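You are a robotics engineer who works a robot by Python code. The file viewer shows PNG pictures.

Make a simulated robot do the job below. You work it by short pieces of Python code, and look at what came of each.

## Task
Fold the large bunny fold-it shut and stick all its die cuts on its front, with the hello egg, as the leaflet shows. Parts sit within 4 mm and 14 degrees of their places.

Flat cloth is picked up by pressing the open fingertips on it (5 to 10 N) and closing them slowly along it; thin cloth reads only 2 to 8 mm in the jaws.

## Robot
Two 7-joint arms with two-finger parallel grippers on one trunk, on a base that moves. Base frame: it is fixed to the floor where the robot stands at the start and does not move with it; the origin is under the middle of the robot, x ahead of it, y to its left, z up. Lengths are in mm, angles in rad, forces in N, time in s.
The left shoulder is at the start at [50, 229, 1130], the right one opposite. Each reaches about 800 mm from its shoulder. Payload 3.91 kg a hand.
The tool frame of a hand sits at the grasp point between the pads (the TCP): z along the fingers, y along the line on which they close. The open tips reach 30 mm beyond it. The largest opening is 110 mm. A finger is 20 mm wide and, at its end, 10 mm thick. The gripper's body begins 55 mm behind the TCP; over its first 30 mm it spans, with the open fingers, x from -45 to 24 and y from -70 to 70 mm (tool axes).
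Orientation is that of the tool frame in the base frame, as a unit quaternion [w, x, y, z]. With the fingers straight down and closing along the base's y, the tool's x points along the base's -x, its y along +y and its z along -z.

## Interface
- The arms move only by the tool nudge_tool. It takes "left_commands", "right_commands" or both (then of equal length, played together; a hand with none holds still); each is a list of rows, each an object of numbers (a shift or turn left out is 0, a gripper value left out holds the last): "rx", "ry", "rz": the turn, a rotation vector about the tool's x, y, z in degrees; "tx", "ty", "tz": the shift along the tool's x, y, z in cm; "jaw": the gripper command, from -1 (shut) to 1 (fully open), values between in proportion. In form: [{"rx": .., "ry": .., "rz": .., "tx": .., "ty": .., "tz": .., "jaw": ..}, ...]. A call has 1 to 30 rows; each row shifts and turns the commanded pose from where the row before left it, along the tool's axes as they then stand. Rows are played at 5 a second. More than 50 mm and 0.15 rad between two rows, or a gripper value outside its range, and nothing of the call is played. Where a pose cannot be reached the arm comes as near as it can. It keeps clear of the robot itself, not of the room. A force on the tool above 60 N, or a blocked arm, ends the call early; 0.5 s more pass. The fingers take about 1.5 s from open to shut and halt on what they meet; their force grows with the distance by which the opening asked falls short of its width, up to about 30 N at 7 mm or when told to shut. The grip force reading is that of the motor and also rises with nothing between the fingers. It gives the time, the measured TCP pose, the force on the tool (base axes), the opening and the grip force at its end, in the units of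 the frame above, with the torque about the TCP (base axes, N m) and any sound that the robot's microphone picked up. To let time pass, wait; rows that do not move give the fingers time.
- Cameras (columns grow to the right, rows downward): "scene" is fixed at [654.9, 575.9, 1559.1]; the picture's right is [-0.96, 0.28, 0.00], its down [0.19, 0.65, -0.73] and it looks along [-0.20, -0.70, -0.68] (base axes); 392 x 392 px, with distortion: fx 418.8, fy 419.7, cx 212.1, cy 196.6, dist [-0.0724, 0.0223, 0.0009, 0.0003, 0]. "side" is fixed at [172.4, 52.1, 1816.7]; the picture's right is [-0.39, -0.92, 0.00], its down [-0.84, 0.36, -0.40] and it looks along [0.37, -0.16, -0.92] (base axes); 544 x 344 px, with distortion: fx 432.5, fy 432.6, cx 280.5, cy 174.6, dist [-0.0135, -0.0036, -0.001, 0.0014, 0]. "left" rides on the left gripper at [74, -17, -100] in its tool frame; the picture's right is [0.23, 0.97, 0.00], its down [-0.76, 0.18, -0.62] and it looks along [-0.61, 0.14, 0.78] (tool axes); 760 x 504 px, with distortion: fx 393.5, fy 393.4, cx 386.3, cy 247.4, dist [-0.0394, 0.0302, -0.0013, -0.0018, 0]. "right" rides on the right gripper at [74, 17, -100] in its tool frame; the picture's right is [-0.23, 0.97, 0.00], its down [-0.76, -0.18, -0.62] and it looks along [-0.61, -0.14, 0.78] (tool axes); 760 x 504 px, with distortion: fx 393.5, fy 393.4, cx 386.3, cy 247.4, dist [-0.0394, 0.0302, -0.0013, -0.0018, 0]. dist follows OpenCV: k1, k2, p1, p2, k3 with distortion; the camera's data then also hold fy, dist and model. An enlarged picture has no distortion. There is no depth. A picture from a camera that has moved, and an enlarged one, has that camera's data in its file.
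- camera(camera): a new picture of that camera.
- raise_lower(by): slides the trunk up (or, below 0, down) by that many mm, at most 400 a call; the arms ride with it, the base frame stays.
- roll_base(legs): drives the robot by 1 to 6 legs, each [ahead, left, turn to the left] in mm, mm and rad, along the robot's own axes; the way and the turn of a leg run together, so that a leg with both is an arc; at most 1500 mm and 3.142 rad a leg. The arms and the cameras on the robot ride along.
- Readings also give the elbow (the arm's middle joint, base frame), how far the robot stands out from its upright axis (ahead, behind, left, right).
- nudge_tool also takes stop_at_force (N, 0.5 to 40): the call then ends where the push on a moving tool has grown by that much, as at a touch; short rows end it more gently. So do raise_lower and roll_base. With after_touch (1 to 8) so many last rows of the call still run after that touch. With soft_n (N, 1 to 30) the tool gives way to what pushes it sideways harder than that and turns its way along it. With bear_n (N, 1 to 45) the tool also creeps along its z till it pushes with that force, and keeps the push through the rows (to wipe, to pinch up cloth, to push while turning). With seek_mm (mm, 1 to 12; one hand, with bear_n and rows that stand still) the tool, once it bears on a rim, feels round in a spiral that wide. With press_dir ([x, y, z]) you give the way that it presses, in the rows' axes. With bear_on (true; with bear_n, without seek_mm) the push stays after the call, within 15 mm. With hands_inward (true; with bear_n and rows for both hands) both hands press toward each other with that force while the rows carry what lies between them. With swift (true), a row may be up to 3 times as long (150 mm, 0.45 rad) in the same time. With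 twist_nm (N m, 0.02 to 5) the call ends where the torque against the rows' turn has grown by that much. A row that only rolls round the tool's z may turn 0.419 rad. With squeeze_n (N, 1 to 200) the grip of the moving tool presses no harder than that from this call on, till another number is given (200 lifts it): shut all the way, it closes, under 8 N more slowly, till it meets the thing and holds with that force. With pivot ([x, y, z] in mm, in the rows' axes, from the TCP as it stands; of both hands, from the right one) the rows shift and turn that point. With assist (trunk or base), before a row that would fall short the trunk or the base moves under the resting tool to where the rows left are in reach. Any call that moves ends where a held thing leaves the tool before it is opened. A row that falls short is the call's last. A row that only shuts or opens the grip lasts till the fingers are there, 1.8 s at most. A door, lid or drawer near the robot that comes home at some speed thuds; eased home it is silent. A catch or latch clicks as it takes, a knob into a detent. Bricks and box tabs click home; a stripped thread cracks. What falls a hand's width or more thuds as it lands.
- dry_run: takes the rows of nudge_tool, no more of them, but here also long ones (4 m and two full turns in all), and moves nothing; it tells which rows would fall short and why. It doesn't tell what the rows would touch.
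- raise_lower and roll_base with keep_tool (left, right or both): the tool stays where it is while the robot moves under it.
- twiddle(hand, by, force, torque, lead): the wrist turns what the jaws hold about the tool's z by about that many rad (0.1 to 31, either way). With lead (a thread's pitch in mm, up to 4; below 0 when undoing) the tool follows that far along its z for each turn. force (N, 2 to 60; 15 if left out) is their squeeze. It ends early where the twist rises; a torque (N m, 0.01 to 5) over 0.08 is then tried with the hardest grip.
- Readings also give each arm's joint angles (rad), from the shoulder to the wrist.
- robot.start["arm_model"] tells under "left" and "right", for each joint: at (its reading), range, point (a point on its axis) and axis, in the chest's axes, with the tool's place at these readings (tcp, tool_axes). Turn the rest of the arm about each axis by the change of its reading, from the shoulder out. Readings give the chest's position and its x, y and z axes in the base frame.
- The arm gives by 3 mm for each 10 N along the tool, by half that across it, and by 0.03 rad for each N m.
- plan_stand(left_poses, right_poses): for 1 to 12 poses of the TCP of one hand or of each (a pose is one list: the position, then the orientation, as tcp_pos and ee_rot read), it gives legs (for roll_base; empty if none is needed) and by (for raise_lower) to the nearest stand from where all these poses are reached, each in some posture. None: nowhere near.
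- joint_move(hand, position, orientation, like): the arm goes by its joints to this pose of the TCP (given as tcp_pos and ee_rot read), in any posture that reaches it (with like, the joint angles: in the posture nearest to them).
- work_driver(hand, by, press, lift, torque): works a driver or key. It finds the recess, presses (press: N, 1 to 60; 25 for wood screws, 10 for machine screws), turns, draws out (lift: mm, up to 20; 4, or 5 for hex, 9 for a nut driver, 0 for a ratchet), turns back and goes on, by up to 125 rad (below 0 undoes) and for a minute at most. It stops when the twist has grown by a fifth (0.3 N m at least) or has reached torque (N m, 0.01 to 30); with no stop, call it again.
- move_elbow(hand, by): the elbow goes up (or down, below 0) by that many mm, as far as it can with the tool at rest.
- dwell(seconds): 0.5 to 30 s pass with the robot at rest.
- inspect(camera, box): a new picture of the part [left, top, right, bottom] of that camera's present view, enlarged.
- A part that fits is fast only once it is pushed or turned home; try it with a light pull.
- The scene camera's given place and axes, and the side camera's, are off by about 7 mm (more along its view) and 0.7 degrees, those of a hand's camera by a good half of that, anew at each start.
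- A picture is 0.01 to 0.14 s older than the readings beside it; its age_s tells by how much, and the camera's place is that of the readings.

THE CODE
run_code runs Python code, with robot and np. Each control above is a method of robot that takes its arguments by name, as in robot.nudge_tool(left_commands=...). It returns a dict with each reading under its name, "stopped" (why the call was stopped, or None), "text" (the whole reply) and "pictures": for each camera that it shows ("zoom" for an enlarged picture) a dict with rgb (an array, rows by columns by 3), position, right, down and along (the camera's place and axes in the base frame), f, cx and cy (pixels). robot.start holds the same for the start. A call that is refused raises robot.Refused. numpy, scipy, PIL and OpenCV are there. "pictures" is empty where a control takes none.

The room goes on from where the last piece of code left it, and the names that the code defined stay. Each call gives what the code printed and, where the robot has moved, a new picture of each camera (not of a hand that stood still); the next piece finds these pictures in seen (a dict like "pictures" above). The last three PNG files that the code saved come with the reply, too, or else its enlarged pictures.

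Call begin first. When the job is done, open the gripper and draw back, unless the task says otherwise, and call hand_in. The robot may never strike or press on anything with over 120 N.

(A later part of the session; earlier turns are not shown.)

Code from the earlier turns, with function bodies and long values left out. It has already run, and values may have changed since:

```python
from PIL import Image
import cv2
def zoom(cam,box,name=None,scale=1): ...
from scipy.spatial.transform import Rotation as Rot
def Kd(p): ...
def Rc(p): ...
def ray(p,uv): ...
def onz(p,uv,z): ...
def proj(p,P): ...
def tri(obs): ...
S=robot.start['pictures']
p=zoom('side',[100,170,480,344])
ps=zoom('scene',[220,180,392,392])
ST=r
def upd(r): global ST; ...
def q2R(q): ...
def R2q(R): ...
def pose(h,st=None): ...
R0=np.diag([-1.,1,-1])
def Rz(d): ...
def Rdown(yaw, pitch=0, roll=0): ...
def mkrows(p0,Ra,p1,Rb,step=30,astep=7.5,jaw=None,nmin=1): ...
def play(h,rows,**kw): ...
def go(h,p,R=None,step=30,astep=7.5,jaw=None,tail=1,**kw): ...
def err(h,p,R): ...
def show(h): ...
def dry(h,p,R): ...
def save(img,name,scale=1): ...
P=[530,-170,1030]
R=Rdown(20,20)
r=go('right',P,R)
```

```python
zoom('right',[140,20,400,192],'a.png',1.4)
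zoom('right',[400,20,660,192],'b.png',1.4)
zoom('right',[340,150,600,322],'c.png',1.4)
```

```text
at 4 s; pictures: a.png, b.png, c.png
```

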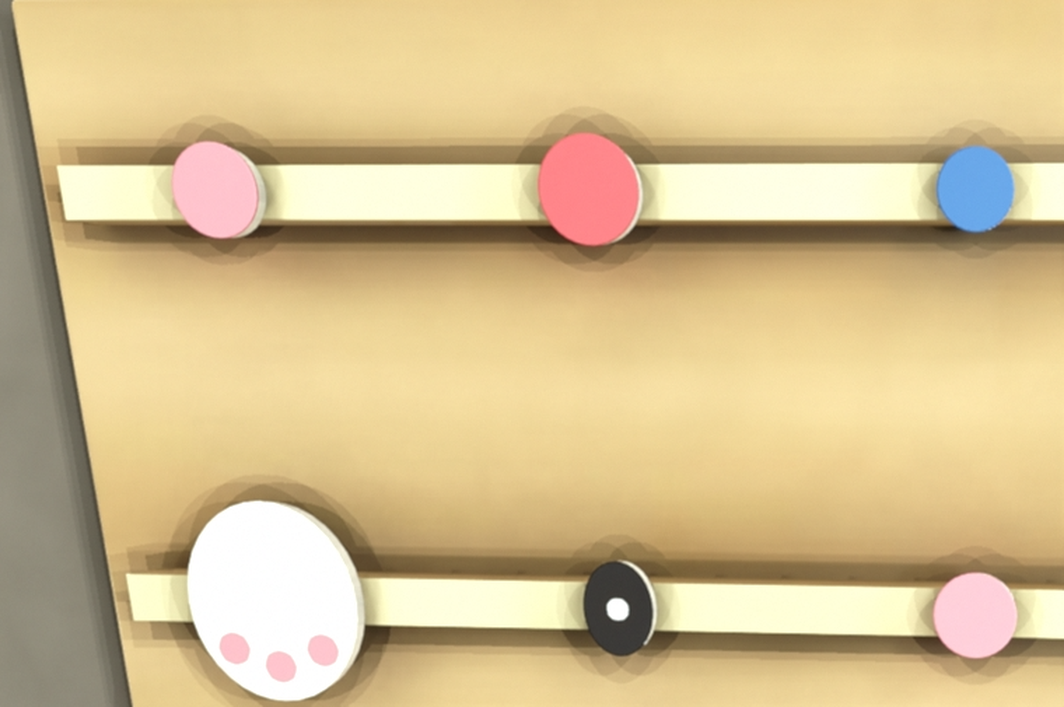

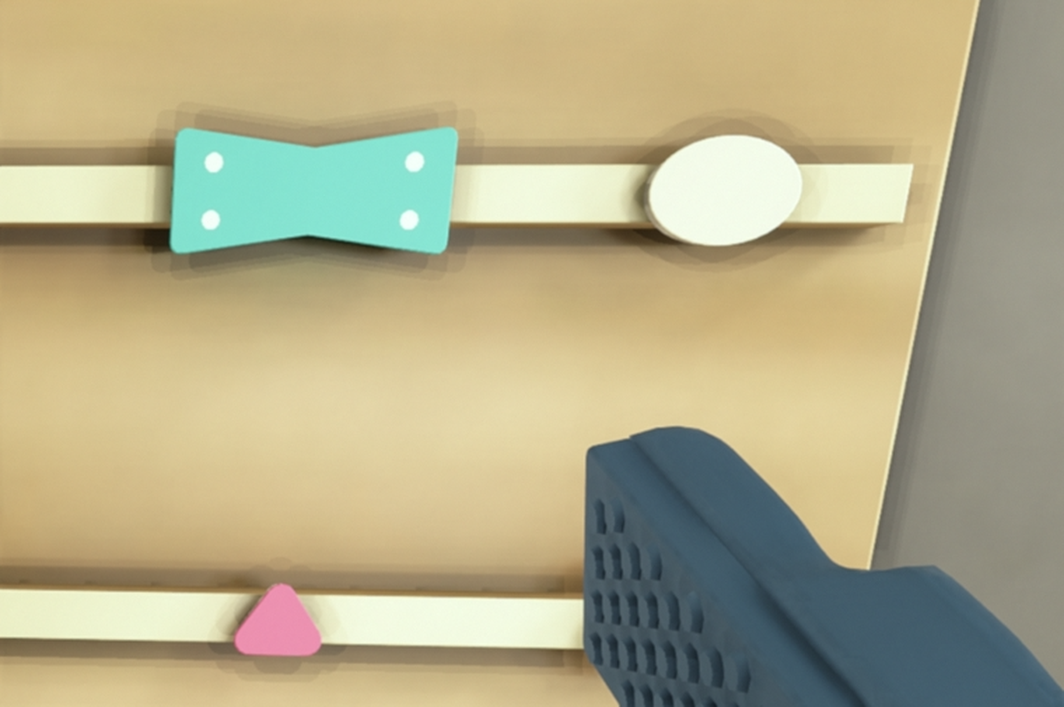

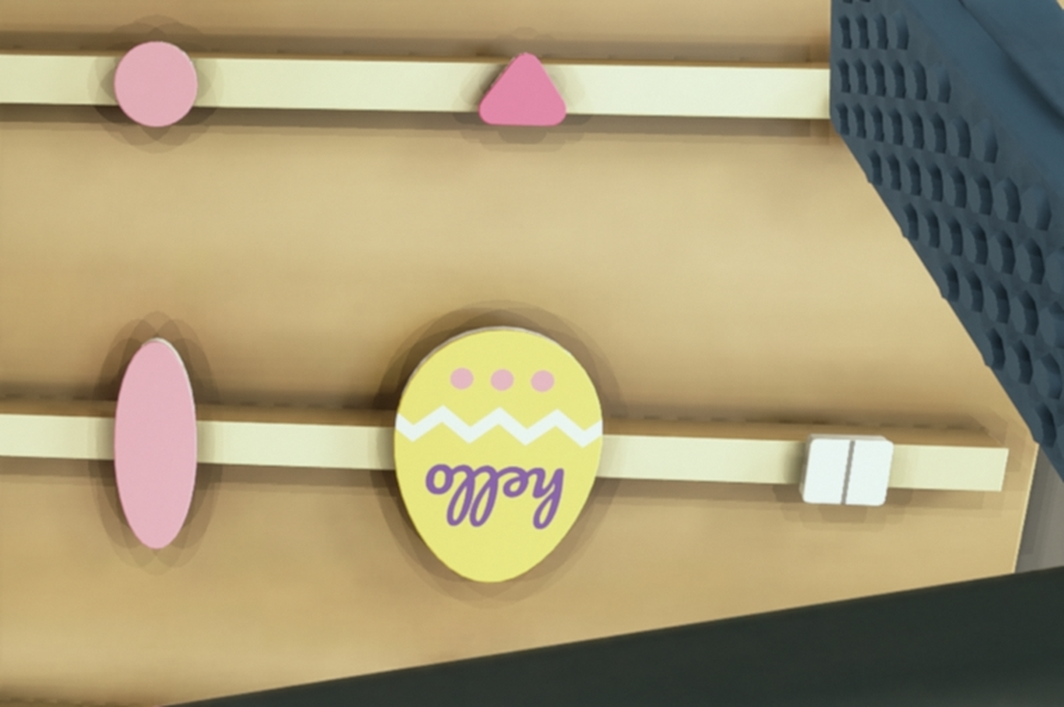

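```python
def cam(h):
    r=robot.camera(camera=h); return r['pictures'][h]
def zoomat(h,p,X,half=63.5,name=None,scale=1):
    uv=proj(p,X); hw=half; hh=half*504/760
    u=np.clip(uv[0],hw,760-hw); v=np.clip(uv[1],hh,504-hh)
    return zoom(h,[round(u-hw),round(v-hh),round(u+hw),round(v+hh)],name,scale)
p=cam('right'); pp,Rt=pose('right')
print(Rt.T@(p['position']-pp)); print(Rt.T@Rc(p))
pa=zoom('right',[140,20,400,192]);pb=zoom('right',[400,20,660,192]);pc=zoom('right',[340,150,600,322])
Z0=872
LM={}
for nm,pic,uv,k in [('t1',pa,(234,649),'pink'),('t2',pa,(281,666),'pink'),('t3',pa,(323,650),'pink'),('eye',pa,(617,609),'white'),
   ('b1',pb,(213,161),'white'),('b2',pb,(210,219),'white'),('b3',pb,(414,161),'white'),('b4',pb,(408,219),'white'),
   ('e1',pc,(461,378),'pinkY'),('e2',pc,(502,379),'pinkY'),('e3',pc,(542,380),'pinkY')]:
    LM[nm]=(onz(pic,np.array(uv)/1.4,Z0),k); print(nm,LM[nm][0])
GROUPS={'foot':['t1','t2','t3'],'eye':['eye'],'bow':['b1','b2','b3','b4'],'egg':['e1','e2','e3']}
VIEWS=[]
def grab_view():
    p=cam('right'); v=dict(p=p,pose=pose('right'),z={})
    for g,ns in GROUPS.items():
        X=np.mean([LM[n][0] for n in ns],0); uv=proj(p,X)
        if 20<uv[0]<740 and 10<uv[1]<330 and (X-p['position'])@p['along']>0: v['z'][g]=zoomat('right',p,X)
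    VIEWS.append(v); return v
grab_view()
for P,R in [([560,-170,980],Rdown(10,0)),([530,-200,990],Rdown(-35,5)),([520,-190,990],Rdown(-83,0))]:
    print(dry('right',P,R)); go('right',P,R); show('right'); v=grab_view()
    p=v['p']; pp,Rt=pose('right'); print(Rt.T@(p['position']-pp),list(v['z']))
def sheet(ims,name,cols=4,w=380):
    ims=[cv2.resize(i,(w,int(w*i.shape[0]/i.shape[1])),interpolation=cv2.INTER_AREA) for i in ims]
    h=max(i.shape[0] for i in ims); rows=(len(ims)+cols-1)//cols
    out=np.zeros((rows*h,cols*w,3),np.uint8)
    for k,i in enumerate(ims): out[(k//cols)*h:(k//cols)*h+i.shape[0],(k%cols)*w:(k%cols+1)*w]=i
    save(out,name)
sheet([z['rgb'] for v in VIEWS for z in v['z'].values()],'a.png',4,300)
```

```text
[  73.45   17.96 -101.37]
[[-0.23 -0.76 -0.61]
 [ 0.97 -0.17 -0.15]
 [ 0.   -0.62  0.78]]
t1 [ 557.62 -320.36  872.  ]
t2 [ 559.44 -311.66  872.  ]
t3 [ 555.36 -303.81  872.  ]
eye [ 540.23 -250.54  872.  ]
b1 [ 454.92 -149.57  872.  ]
b2 [ 463.25 -148.46  872.  ]
b3 [ 451.04 -118.6   872.  ]
b4 [ 459.31 -117.63  872.  ]
e1 [ 576.63 -125.66  872.  ]
e2 [ 575.65 -118.34  872.  ]
e3 [ 574.7  -111.23  872.  ]
every row is in reach
right p [ 560.4 -169.   977. ] ypr [10.33 -0.3  -0.49] F [ 0.  -0.5 -0.9] w 109.9 gf 0.0 q [-0.47  2.08  0.35  2.01 -1.23  1.24 -2.4 ] elb [ 372.1 -385.4 1258.3] t 5.3
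[  74.27   15.91 -102.73] ['foot', 'eye', 'egg']
every row is in reach
right p [ 530.9 -199.2  991.5] ypr [-35.2    5.4   -0.03] F [0.2 0.3 1.1] w 109.9 gf 0.0 q [-0.2   1.97  0.13  2.05 -1.15  1.34 -1.71] elb [ 335.7 -415.1 1248.4] t 7.2
[  73.73   15.21 -101.11] ['foot', 'eye', 'egg']
every row is in reach
right p [ 518.6 -191.9  991.1] ypr [-83.19  -0.1    0.24] F [0.7 0.4 0.1] w 109.9 gf 0.1 q [-0.13  2.12  0.02  2.16 -1.17  1.18 -0.81] elb [ 324.2 -395.8 1287.9] t 9.0
[  72.09   16.   -101.25] ['foot', 'eye']
at 9 s; pictures: scene, right, side, a.png
```

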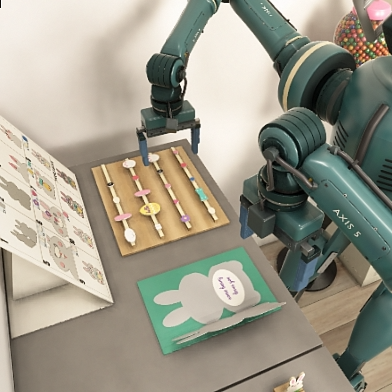

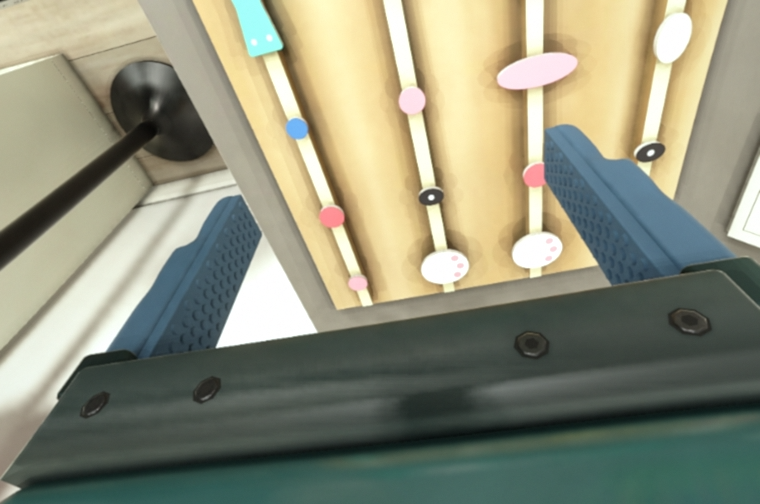

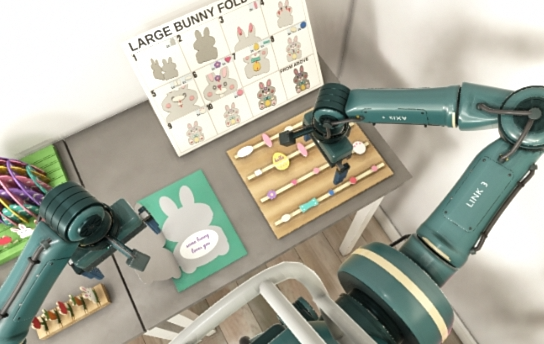

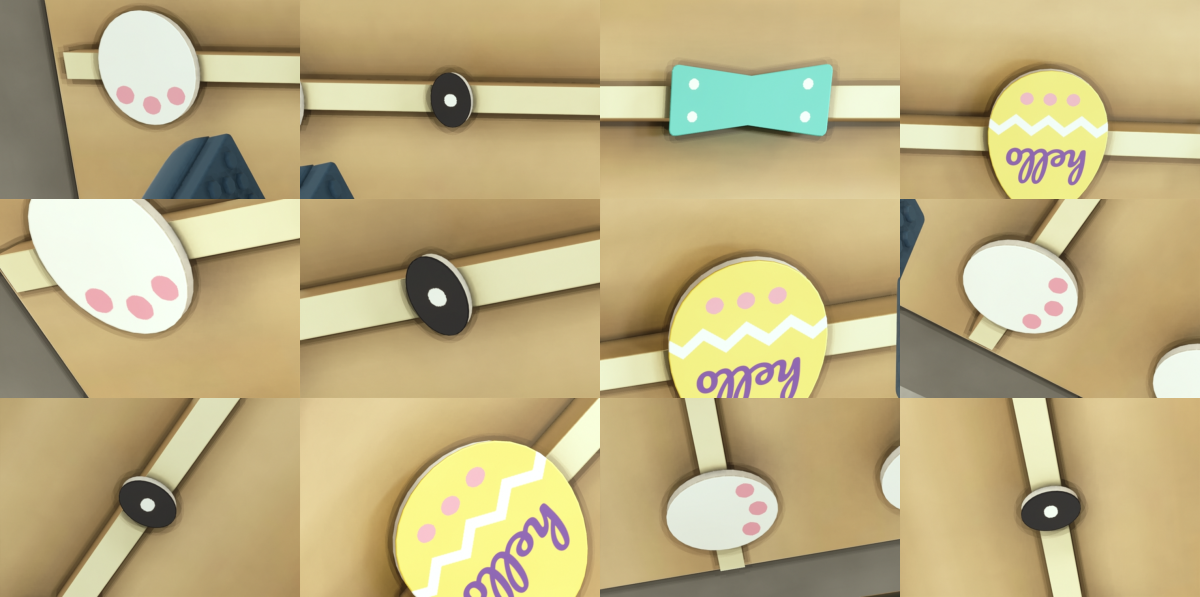

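```python
for i in range(3):
    r=upd(robot.dwell(seconds=0.5)); c=robot.camera(camera='right'); p=c['pictures']['right']; pp,Rt=pose('right')
    print(pp,ST['right_ee_rot'],p['position'],Rt.T@(p['position']-pp),ST['right_joint angles'],ST['chest position'])
print(c.keys()); print(c['text'])
for P,R in [([520,-90,990],Rdown(-83,0)),([540,-150,1020],Rdown(-120,20)),([500,-130,1000],Rdown(-60,25)),([480,-180,1000],Rdown(5,0)),([520,-190,960],Rdown(25,30))]:
    d=dry('right',P,R); print(d)
    if 'every row' not in d: continue
    go('right',P,R,tail=3); show('right'); v=grab_view()
    p=v['p']; pp,Rt=pose('right'); print(Rt.T@(p['position']-pp),list(v['z']))
sheet([z['rgb'] for v in VIEWS[4:] for z in v['z'].values()],'a.png',5,240)
```

```text
[ 518.7 -192.2  991.3] [0.002, 0.662, 0.75, 0.002] [ 525.8 -117.1 1092.4] [  73.6    16.94 -101.03] [-0.126, 2.121, 0.014, 2.161, -1.164, 1.176, -0.813] [78.3, 40.0, 1131.4]
[ 518.7 -192.2  991.2] [0.002, 0.662, 0.75, 0.002] [ 525.7 -117.1 1092.4] [  73.61   16.84 -101.13] [-0.126, 2.121, 0.016, 2.161, -1.164, 1.176, -0.813] [78.3, 40.0, 1131.4]
[ 518.6 -192.2  991.2] [0.002, 0.662, 0.75, 0.002] [ 525.7 -117.1 1092.4] [  73.6    16.94 -101.13] [-0.126, 2.121, 0.016, 2.161, -1.164, 1.176, -0.813] [78.3, 40.0, 1131.4]
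dict_keys(['stopped', 'text', 'taken', 'pictures'])
taken
every row is in reach
right p [519.5 -89.4 989.8] ypr [-82.94  -0.07  -0.25] F [-0.3  0.4  0.2] w 109.9 gf 0.1 q [-0.5   2.35  0.42  2.13 -1.06  1.07 -0.58] elb [ 389.  -323.2 1317.1] t 12.0
[  71.73   16.62 -101.36] ['eye', 'bow', 'egg']
every row is in reach
right p [ 540.2 -150.4 1020.6] ypr [-120.35   19.93   -0.26] F [ 0.1  0.8 -0.6] w 109.9 gf 0.1 q [ 0.04  1.97 -0.01  2.18 -1.16  1.02 -0.17] elb [ 307.3 -422.8 1249.7] t 13.9
[  74.7    17.38 -100.96] ['foot', 'eye', 'bow', 'egg']
every row is in reach
right p [ 499.7 -129.6 1000.9] ypr [-59.75  24.92   0.48] F [-1.1  0.2  0.1] w 109.9 gf 0.0 q [-0.31  1.87  0.29  2.08 -0.92  1.25 -1.29] elb [ 343.1 -423.  1217.5] t 16.4
[  73.4    15.94 -100.18] ['bow', 'egg']
every row is in reach
right p [ 481.6 -178.7  997.6] ypr [4.93 0.22 0.12] F [-0.6 -0.6 -0.1] w 109.9 gf 0.1 q [-0.14  1.77  0.27  2.29 -1.33  1.53 -2.14] elb [ 326.9 -434.3 1194.2] t 19.1
[  74.43   15.84 -101.18] ['foot', 'eye', 'bow', 'egg']
every row is in reach
right p [ 520.1 -191.5  961.3] ypr [24.88 30.15  0.  ] F [0.1 0.5 0. ] w 109.9 gf 0.0 q [-0.76  2.21  0.45  1.82 -0.98  1.58 -2.76] elb [ 414.5 -340.6 1256. ] t 20.8
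[ 73.82  17.84 -98.79] ['foot', 'eye', 'bow']
at 21 s; pictures: scene, right, side, a.png
```

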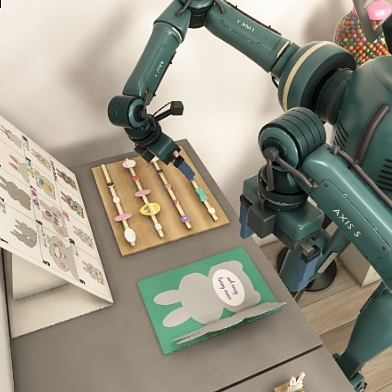

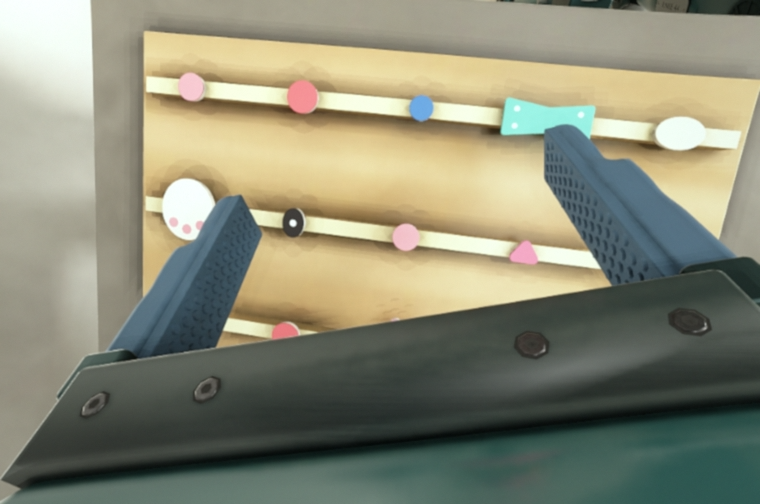

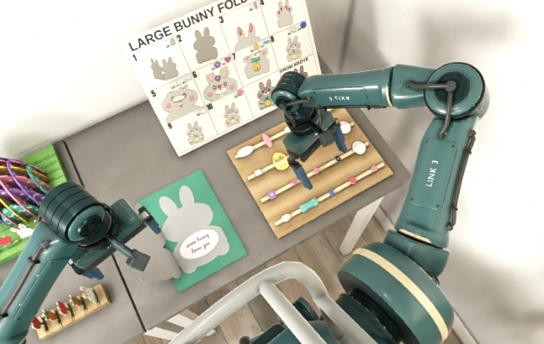

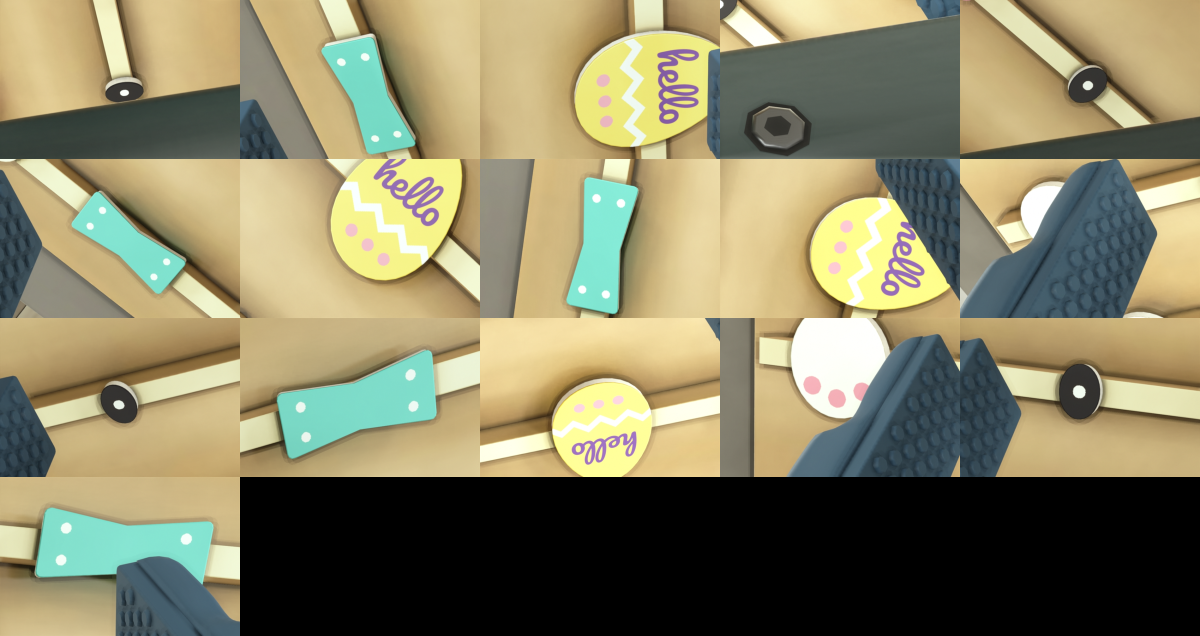

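```python
from scipy import ndimage as ndi
from scipy.optimize import least_squares
def blobs(mask,amin,amax):
    n,lab,st,ce=cv2.connectedComponentsWithStats(mask.astype(np.uint8))
    out=[]
    for i in range(1,n):
        x,y,w,h,a=st[i]
        if amin<a<amax and x>0 and y>0 and x+w<mask.shape[1] and y+h<mask.shape[0] and a>0.6*w*h and 0.4<w/h<2.5: out.append(ce[i])
    return np.array(out).reshape(-1,2)
def dots(z,g):
    im=cv2.GaussianBlur(z['rgb'],(0,0),1).astype(int); r,gc,b=im[...,0],im[...,1],im[...,2]
    if g=='foot': m=(r-gc>28)&(b>gc-8)&(r>180)
    if g=='egg': m=(r-gc>18)&(b>gc-20)&(r>190)
    if g=='bow':
        teal=(gc-r>45); m=ndi.binary_fill_holes(teal)&~teal
    if g=='eye':
        dk=(im.max(2)<150); m=ndi.binary_fill_holes(dk)&~dk
    return blobs(m,80,6000)
OBS=[]
for i,v in enumerate(VIEWS):
    for g,z in v['z'].items():
        d=dots(z,g); ns=GROUPS[g]
        if len(d)!=len(ns): print('skip',i,g,len(d)); continue
        pr=proj(z,np.array([LM[n][0] for n in ns])); pr+=d.mean(0)-pr.mean(0)
        for n,u in zip(ns,pr):
            j=np.argmin(np.linalg.norm(d-u,axis=1)); OBS.append((i,n,np.array([(d[j][0]-z['cx'])/z['f'],(d[j][1]-z['cy'])/z['f']])))
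names=list(LM)
nV=len(VIEWS)
def orth(M):
    u,s,vt=np.linalg.svd(M); return u@vt
def res(x,full=False):
    he=x[:6]; L=x[6:6+3*len(names)].reshape(-1,3); dv=x[6+3*len(names):].reshape(-1,6)
    out=[]
    cams=[]
    for i,v in enumerate(VIEWS):
        R=orth(Rc(v['p'])); o=v['p']['position']+R@he[:3]+dv[i,:3]; R=Rot.from_rotvec(np.radians(dv[i,3:])).as_matrix()@R@Rot.from_rotvec(np.radians(he[3:])).as_matrix()
        cams.append((o,R))
    for i,n,u in OBS:
        o,R=cams[i]; q=R.T@(L[names.index(n)]-o); out+=list((q[:2]/q[2]-u)*393/0.1)
    if full: return cams,np.array(out)*0.1
    out+=list((dv/np.array([.5,.5,.5,.15,.15,.15])).ravel())+list(he/np.array([4,4,4,.5,.5,.5]))
    return np.array(out)
x0=np.r_[np.zeros(6),np.array([LM[n][0] for n in names]).ravel(),np.zeros(6*nV)]
sol=least_squares(res,x0,loss='soft_l1'); x=sol.x
cams,rr=res(x,True); print('rms px',rr.std(),len(OBS))
print('he',x[:6]); print('sd',np.sqrt(np.diag(np.linalg.inv(sol.jac.T@sol.jac)))[:9])
print(x[6:6+3*len(names)].reshape(-1,3)); print(x[6+3*len(names):].reshape(-1,6))
for v,(o,R) in zip(VIEWS,cams):
    pp,Rt=v['pose']; print(Rt.T@(o-pp),np.degrees(Rot.from_matrix(Rt.T@R).as_rotvec()),np.degrees(Rot.from_matrix(Rt.T@orth(Rc(v['p']))).as_rotvec()))
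```

```text
skip 5 foot 0
skip 7 foot 0
skip 8 bow 3
rms px 0.09924137778060697 64
he [-0.97  1.58  0.99  0.07 -0.19  0.12]
sd [0.5  0.9  1.33 0.12 0.15 0.23 0.81 1.21 1.91]
[[ 555.47 -318.56  880.36]
 [ 557.46 -310.17  880.44]
 [ 553.47 -302.63  880.42]
 [ 538.83 -250.45  881.19]
 [ 456.99 -152.43  881.23]
 [ 464.99 -151.44  881.24]
 [ 453.31 -122.55  881.26]
 [ 461.3  -121.57  881.26]
 [ 574.48 -129.86  881.31]
 [ 573.62 -122.9   881.32]
 [ 572.76 -115.94  881.34]]
[[-0.7  -1.13  0.23 -0.    0.08 -0.06]
 [ 0.18  0.28 -0.32  0.02 -0.02 -0.03]
 [ 0.14 -0.22 -0.44  0.1   0.01  0.05]
 [ 0.1   0.3   0.07  0.01 -0.06  0.13]
 [-0.2   0.57  0.87  0.03  0.06 -0.04]
 [-0.36 -0.29 -0.78 -0.09  0.05 -0.09]
 [ 0.28 -0.09 -0.02 -0.05 -0.1   0.08]
 [ 0.26  0.35  0.14 -0.03  0.01 -0.02]
 [ 0.01 -0.17  0.2  -0.2  -0.03  0.02]]
[  72.93   15.78 -101.45] [-27.08 -34.78  98.9 ] [-27.28 -34.8   98.65]
[  72.46   14.78 -102.62] [-27.33 -34.53  99.13] [-27.47 -34.45  98.91]
[  71.86   13.75 -100.91] [-27.31 -34.45  98.92] [-27.47 -34.52  98.75]
[  70.8    14.78 -101.54] [-27.29 -34.49  98.74] [-27.39 -34.53  98.65]
[  70.74   15.12 -102.44] [-27.24 -34.59  98.95] [-27.49 -34.5   98.74]
[  72.45   15.85 -100.58] [-27.34 -34.66  99.02] [-27.41 -34.53  98.76]
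[  71.61   14.77 -100.46] [-27.44 -34.46  98.84] [-27.49 -34.39  98.75]
[  72.56   14.8  -101.53] [-27.16 -34.69  98.94] [-27.36 -34.61  98.74]
[ 72.39  16.32 -99.14] [-27.04 -34.86  98.83] [-27.41 -34.68  98.63]
at 21 s; pictures: none, as the robot has not moved
```

```python
HE=x[:6].copy()
def fix(p):
    q=dict(p); R=orth(Rc(p)); q['position']=np.array(p['position'])+R@HE[:3]; R=R@Rot.from_rotvec(np.radians(HE[3:])).as_matrix()
    q['right'],q['down'],q['along']=R[:,0],R[:,1],R[:,2]; return q
P,R=[530,20,1040],Rdown(25,15); print(dry('right',P,R)); go('right',P,R,tail=3); show('right')
c1=fix(cam('right')); save(c1['rgb'],'a.png',1.5)
P,R=[500,60,1010],Rdown(20,5); print(dry('right',P,R)); go('right',P,R,tail=3); show('right')
c2=fix(cam('right')); save(c2['rgb'],'b.png',1.5)
```

```text
every row is in reach
right p [ 527.4   21.4 1040.2] ypr [25.12 15.01 -0.31] F [ 0.   0.3 -0.8] w 109.9 gf 0.1 q [-0.95  2.57  1.02  1.7  -0.89  1.53 -2.35] elb [ 460.1 -234.2 1278.4] t 23.1
every row is in reach
right p [ 500.8   60.1 1008. ] ypr [20.18  4.95  0.3 ] F [0.4 0.1 0.8] w 109.9 gf 0.0 q [-1.06  2.56  1.16  1.88 -1.11  1.38 -2.01] elb [ 480.6 -229.1 1256.3] t 24.2
at 24 s; pictures: scene, right, side, a.png, b.png
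```

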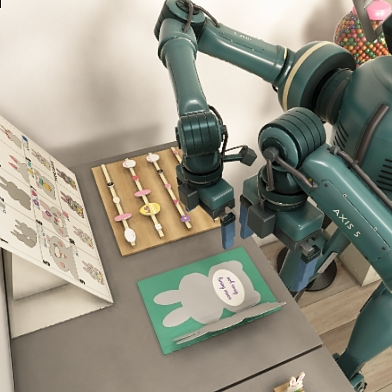

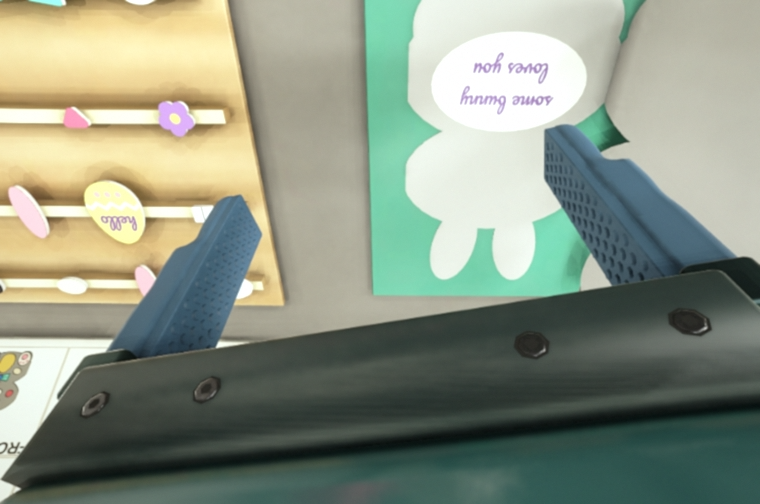

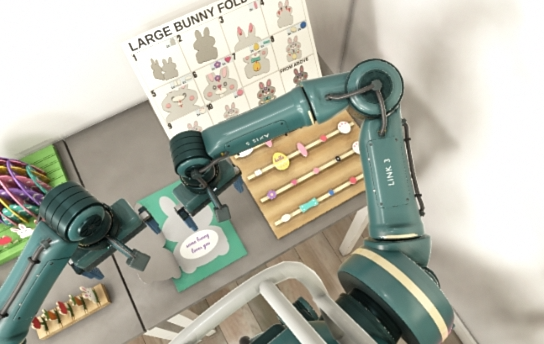

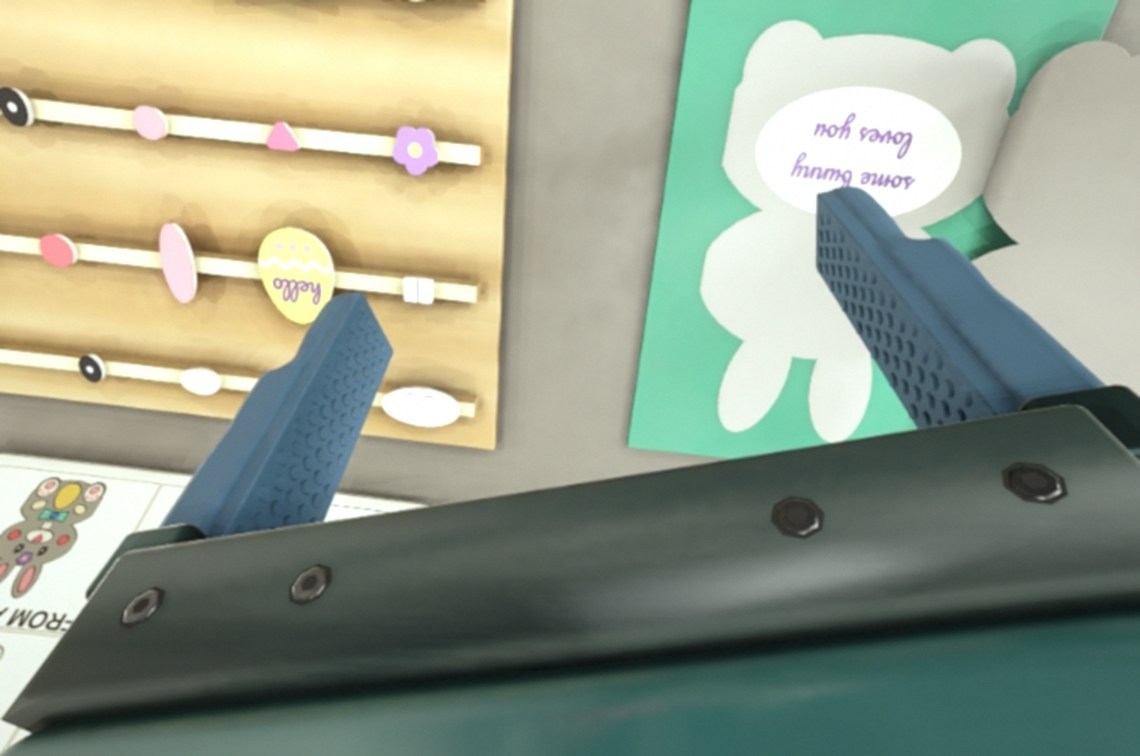

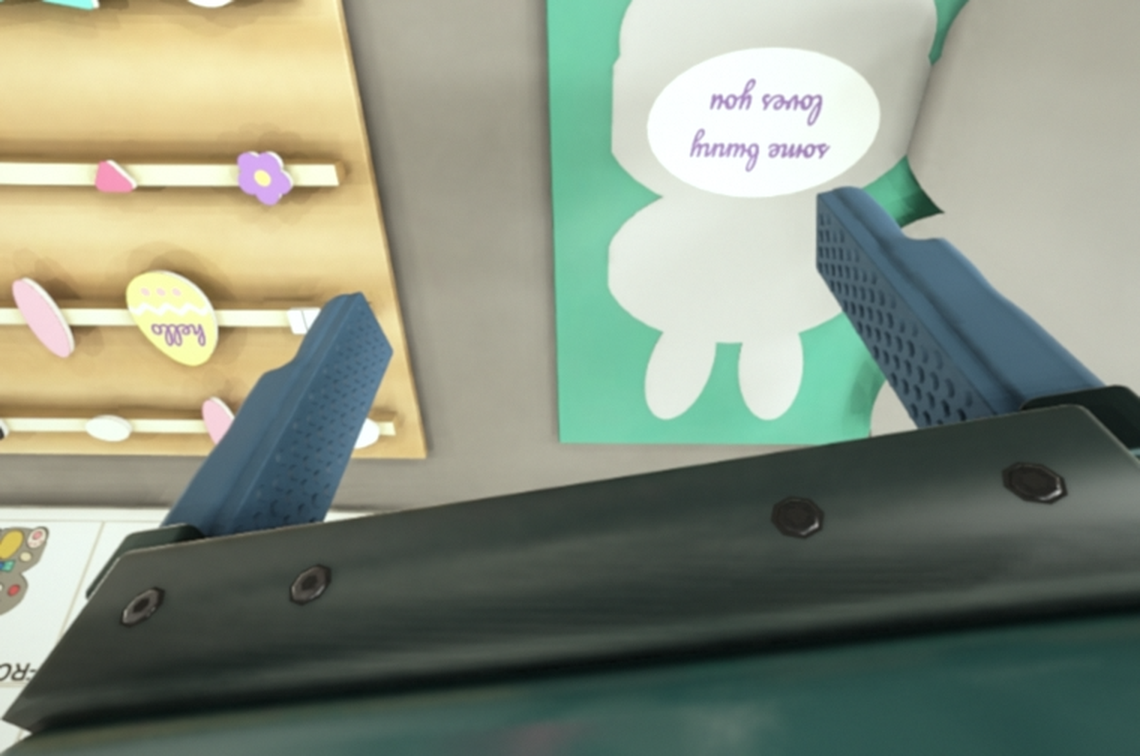

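```python
f=lambda a:np.array(a)/1.5
print('neck R',tri([(c1,f((762,208))),(c2,f((663,196)))]))
print('mat far R',tri([(c1,f((629,446))),(c2,f((560,442)))]))
print('hinge',tri([(c1,f((1008,115))),(c2,f((932,65)))]))
print('cover neck',tri([(c1,f((1018,243))),(c2,f((944,212)))]))
zc=866
for nm,uv in [('neckR',(762,208)),('hinge0',(1008,115)),('hinge1',(984,192)),('footR',(793,20)),('footL',(985,39)),('sideR',(724,160)),('sideR0',(737,88)),('headR',(701,285)),('earR',(735,432)),('earL',(835,442))]:
    print(nm,onz(c1,f(uv),zc))
zoom('scene',[150,280,300,370],'a.png',2.5)
```

```text
neck R (array([508.37,  92.88, 862.03]), [1.152932073769501, 1.152932073769491])
mat far R (array([651.41,  63.43, 862.48]), [0.6004244777754971, 0.6004244777755344])
hinge (array([445.58, 185.46, 861.11]), [1.6499587909867413, 1.6499587909866156])
cover neck (array([494.89, 204.04, 880.78]), [1.1759082225352444, 1.1759082225353121])
neckR [507.5   90.78 866.  ]
hinge0 [445.93 180.82 866.  ]
hinge1 [477.7  186.44 866.  ]
footR [431.34  77.9  866.  ]
footL [421.5  157.41 866.  ]
sideR [491.    66.92 866.  ]
sideR0 [461.08  63.3  866.  ]
headR [549.96  73.94 866.  ]
earR [625.59 116.78 866.  ]
earL [618.02 171.91 866.  ]
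at 24 s; pictures: a.png
```

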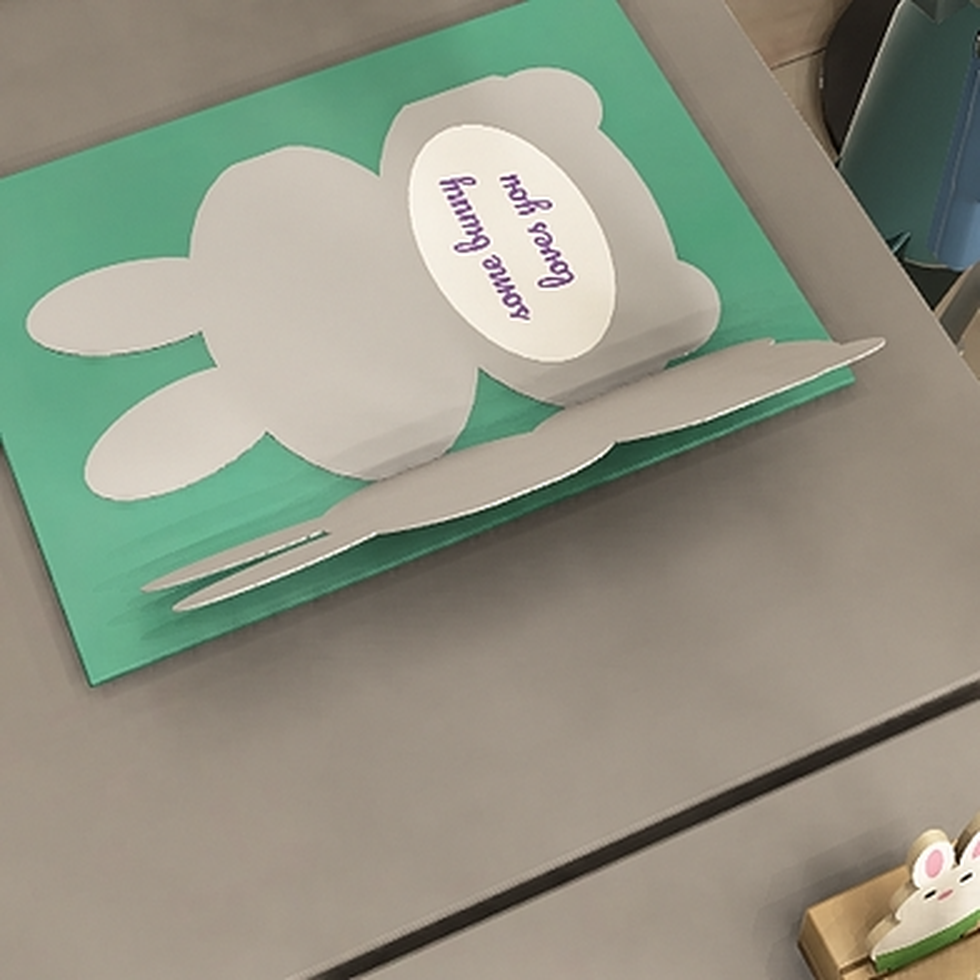

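```python
TH=7.0
U=np.array([np.cos(np.radians(TH)),np.sin(np.radians(TH)),0]);V=np.array([-U[1],U[0],0]);Zv=np.array([0,0,1.])
H0=np.array([446,184,863.])
def tipgo(h,tip,R,**kw): return go(h,np.array(tip)-30*R[:,2],R,**kw)
def tip(h):
    p,R=pose(h); return p+30*R[:,2]
P,R=[480,-40,990],Rdown(50,0); print(dry('right',P,R)); go('right',P,R); show('right')
Rl=Rdown(TH-90,-25)
print(Rl)
t1=H0+20*U+95*V+130*Zv
print(dry('left',t1-30*Rl[:,2],Rl))
tipgo('left',t1+40*Zv,Rl,jaw=-1); show('left')
```

```text
every row is in reach
right p [480.6 -40.8 989.8] ypr [49.69 -0.01 -0.26] F [ 0.4  0.9 -0.3] w 109.9 gf 0.1 q [-0.89  2.22  0.99  2.22 -1.26  1.33 -2.53] elb [ 430.3 -327.4 1249.1] t 25.9
[[-0.11  0.99  0.05]
 [ 0.9   0.12 -0.42]
 [-0.42  0.   -0.91]]
every row is in reach
left p [ 451.7  292.9 1061. ] ypr [-83.01 -24.88  -0.05] F [-0.1  0.3  0.5] w 0.0 gf 23.2 q [ 1.44  0.71 -1.06  1.77  1.84 -1.68 -0.67] elb [ 220.5  533.  1107.4] t 29.4
at 29 s; pictures: scene, right, left, side
```

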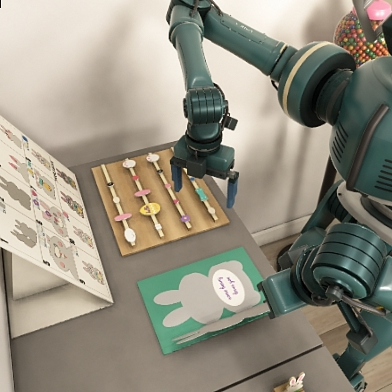

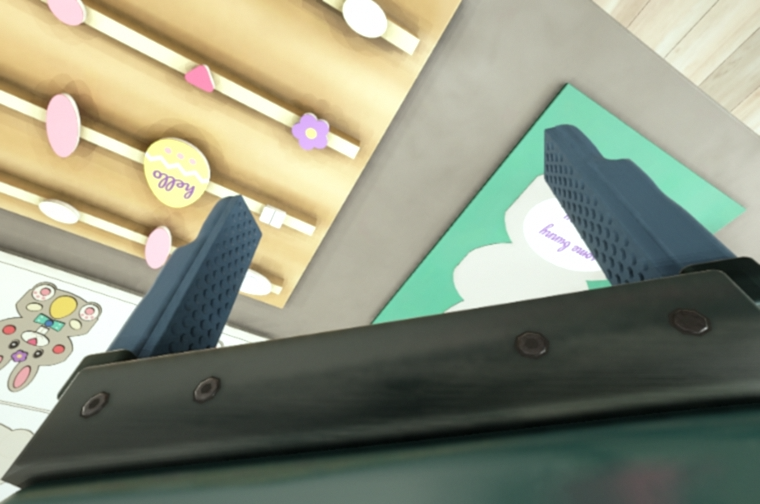

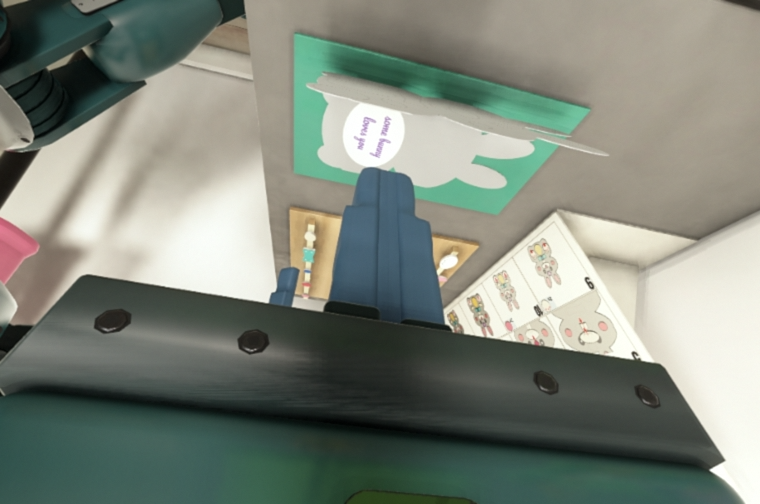

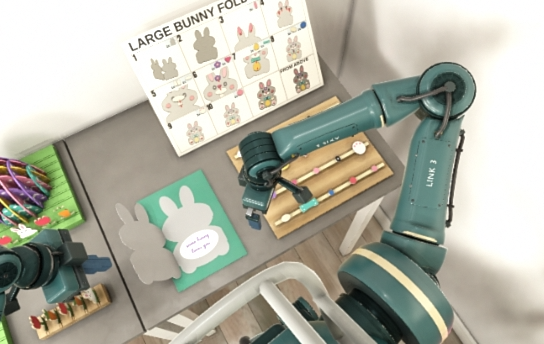

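```python
def arc(th,r=85,u=38): return H0+u*U+r*np.cos(np.radians(th))*(-V)+r*np.sin(np.radians(th))*Zv
def path(h,pts,R,step=6,tail=1,**kw):
    p0,Ra=pose(h); rows=[]
    for p in pts:
        rows+=mkrows(p0,Ra,np.array(p,float),R,step); p0=np.array(p,float); Ra=R
    return play(h,rows+[{'tx':0.}]*tail,**kw)
side0=zoom('side',[100,160,270,300])
tipgo('left',H0+38*U+90*V+72*Zv,Rl,step=15); show('left')
path('left',[t-30*Rl[:,2] for t in [H0+38*U+50*V+74*Zv,arc(110),arc(100),arc(90),arc(80)]],Rl,step=5,stop_at_force=8); show('left')
side1=zoom('side',[100,160,270,300]); sheet([side0['rgb'],side1['rgb']],'a.png',2,544)
```

```text
left p [471.5 290.3 961.5] ypr [-82.91 -24.93  -0.16] F [-0.1  0.8  0. ] w 0.0 gf 23.1 q [ 1.27  0.7  -1.15  1.75  1.69 -1.52 -0.78] elb [ 219.7  526.  1064.9] t 31.2
STOPPED stopped in row 10 (left hand): the force on the tool changed by as much as was asked; the commanded pose now lies on the row's line, as far along as the tool got
left p [476.9 253.5 966.4] ypr [-83.03 -25.24   0.44] F [0.  2.4 3.7] w 0.0 gf 22.8 q [ 1.28  0.62 -1.16  1.76  1.66 -1.5  -0.69] elb [ 239.1  513.7 1063. ] t 33.6
at 34 s; pictures: scene, left, side, a.png
```

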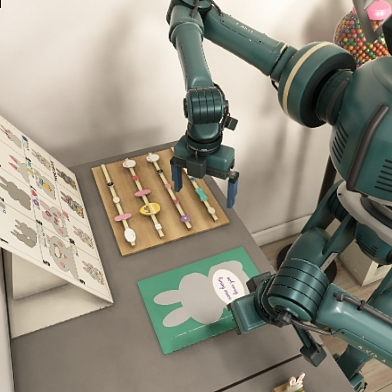

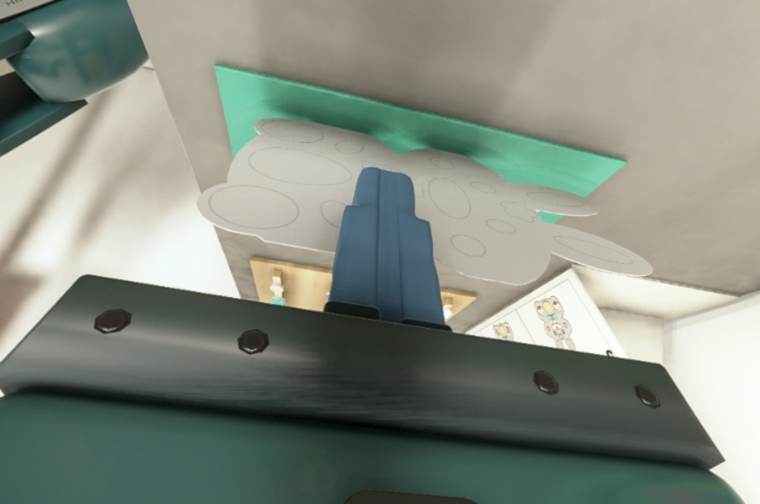

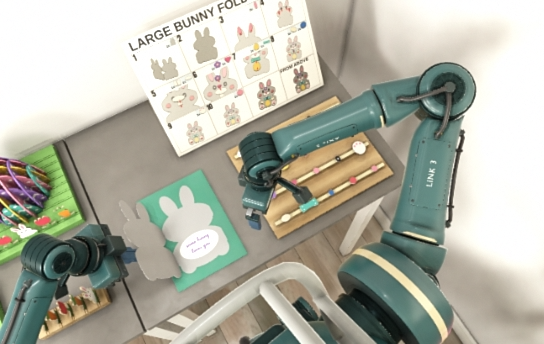

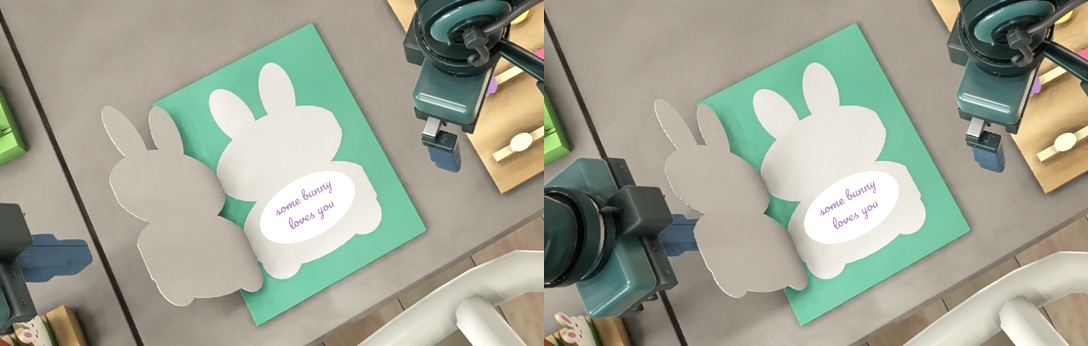

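```python
def cpt(th,r,u): return arc(th,r,u)+10*Rl[:,0]-30*Rl[:,2]
path('left',[cpt(122,101,34)],Rl,step=4); show('left')
path('left',[cpt(120,102,22)]+[cpt(t,102,22) for t in (114,108,100,92,84)],Rl,step=5,stop_at_force=8); show('left')
side1=zoom('side',[100,160,270,300]); sheet([side0['rgb'],side1['rgb']],'a.png',2,544)
```

```text
left p [469.2 261.8 969. ] ypr [-83.28 -25.02   0.  ] F [ 0.6 -1.   0.4] w 0.0 gf 23.4 q [ 1.28  0.65 -1.15  1.78  1.67 -1.51 -0.7 ] elb [ 230.3  517.2 1064.3] t 34.6
left p [469.  197.6 988.2] ypr [-82.68 -24.96  -0.04] F [ 0.1 -0.1 -0.4] w 0.0 gf 23.7 q [ 1.32  0.5  -1.17  1.81  1.64 -1.51 -0.51] elb [ 265.8  484.3 1066.6] t 38.8
at 39 s; pictures: scene, left, side, a.png
```

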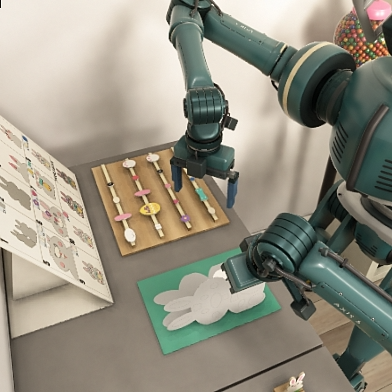

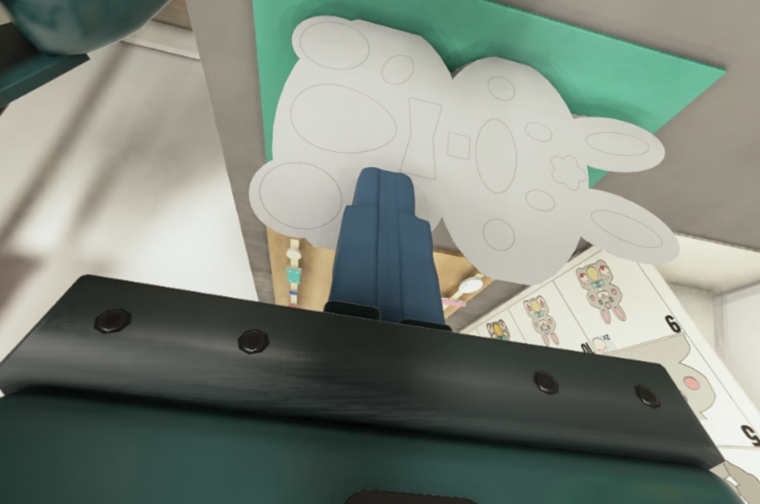

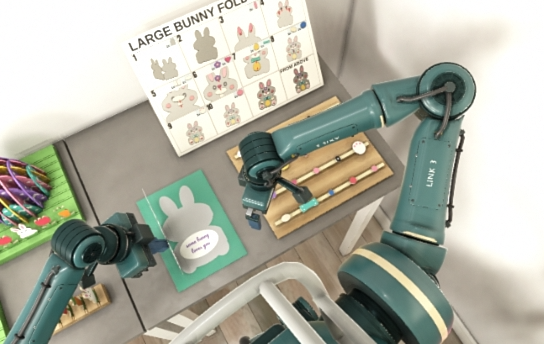

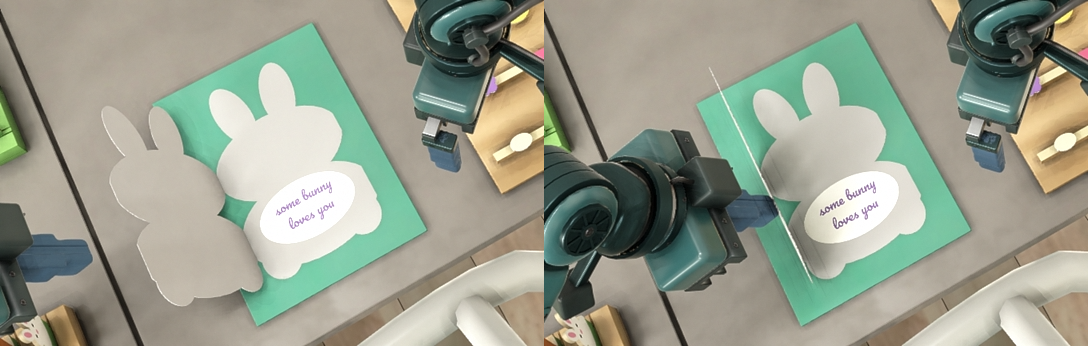

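```python
go('right',[490,-100,1000],Rdown(40,0))
p0,Ra=pose('left'); rows=[]
ths=np.linspace(80,8,25)
for i,t in enumerate(ths):
    R=Rdown(TH-90,-25*max(0,1-(i+1)/20)); p=arc(t,102,22)+10*R[:,0]-30*R[:,2]
    rows+=mkrows(p0,Ra,p,R,10); p0,Ra=p,R
play('left',rows+[{'tx':0.}],stop_at_force=8); show('left'); print(tip('left'))
side1=zoom('side',[100,160,270,300]); sc=zoom('scene',[130,240,300,370]); sheet([side1['rgb'],sc['rgb']],'a.png',2,544)
```

```text
left p [476.8  96.2 904.2] ypr [-83.35   0.08   0.09] F [0.  0.2 0.5] w 0.0 gf 24.3 q [ 1.41  0.03 -1.5   1.55  1.41 -1.64 -0.28] elb [ 342.7  364.6 1076.2] t 46.1
[476.84  96.24 874.2 ]
at 46 s; pictures: scene, right, left, side, a.png
```

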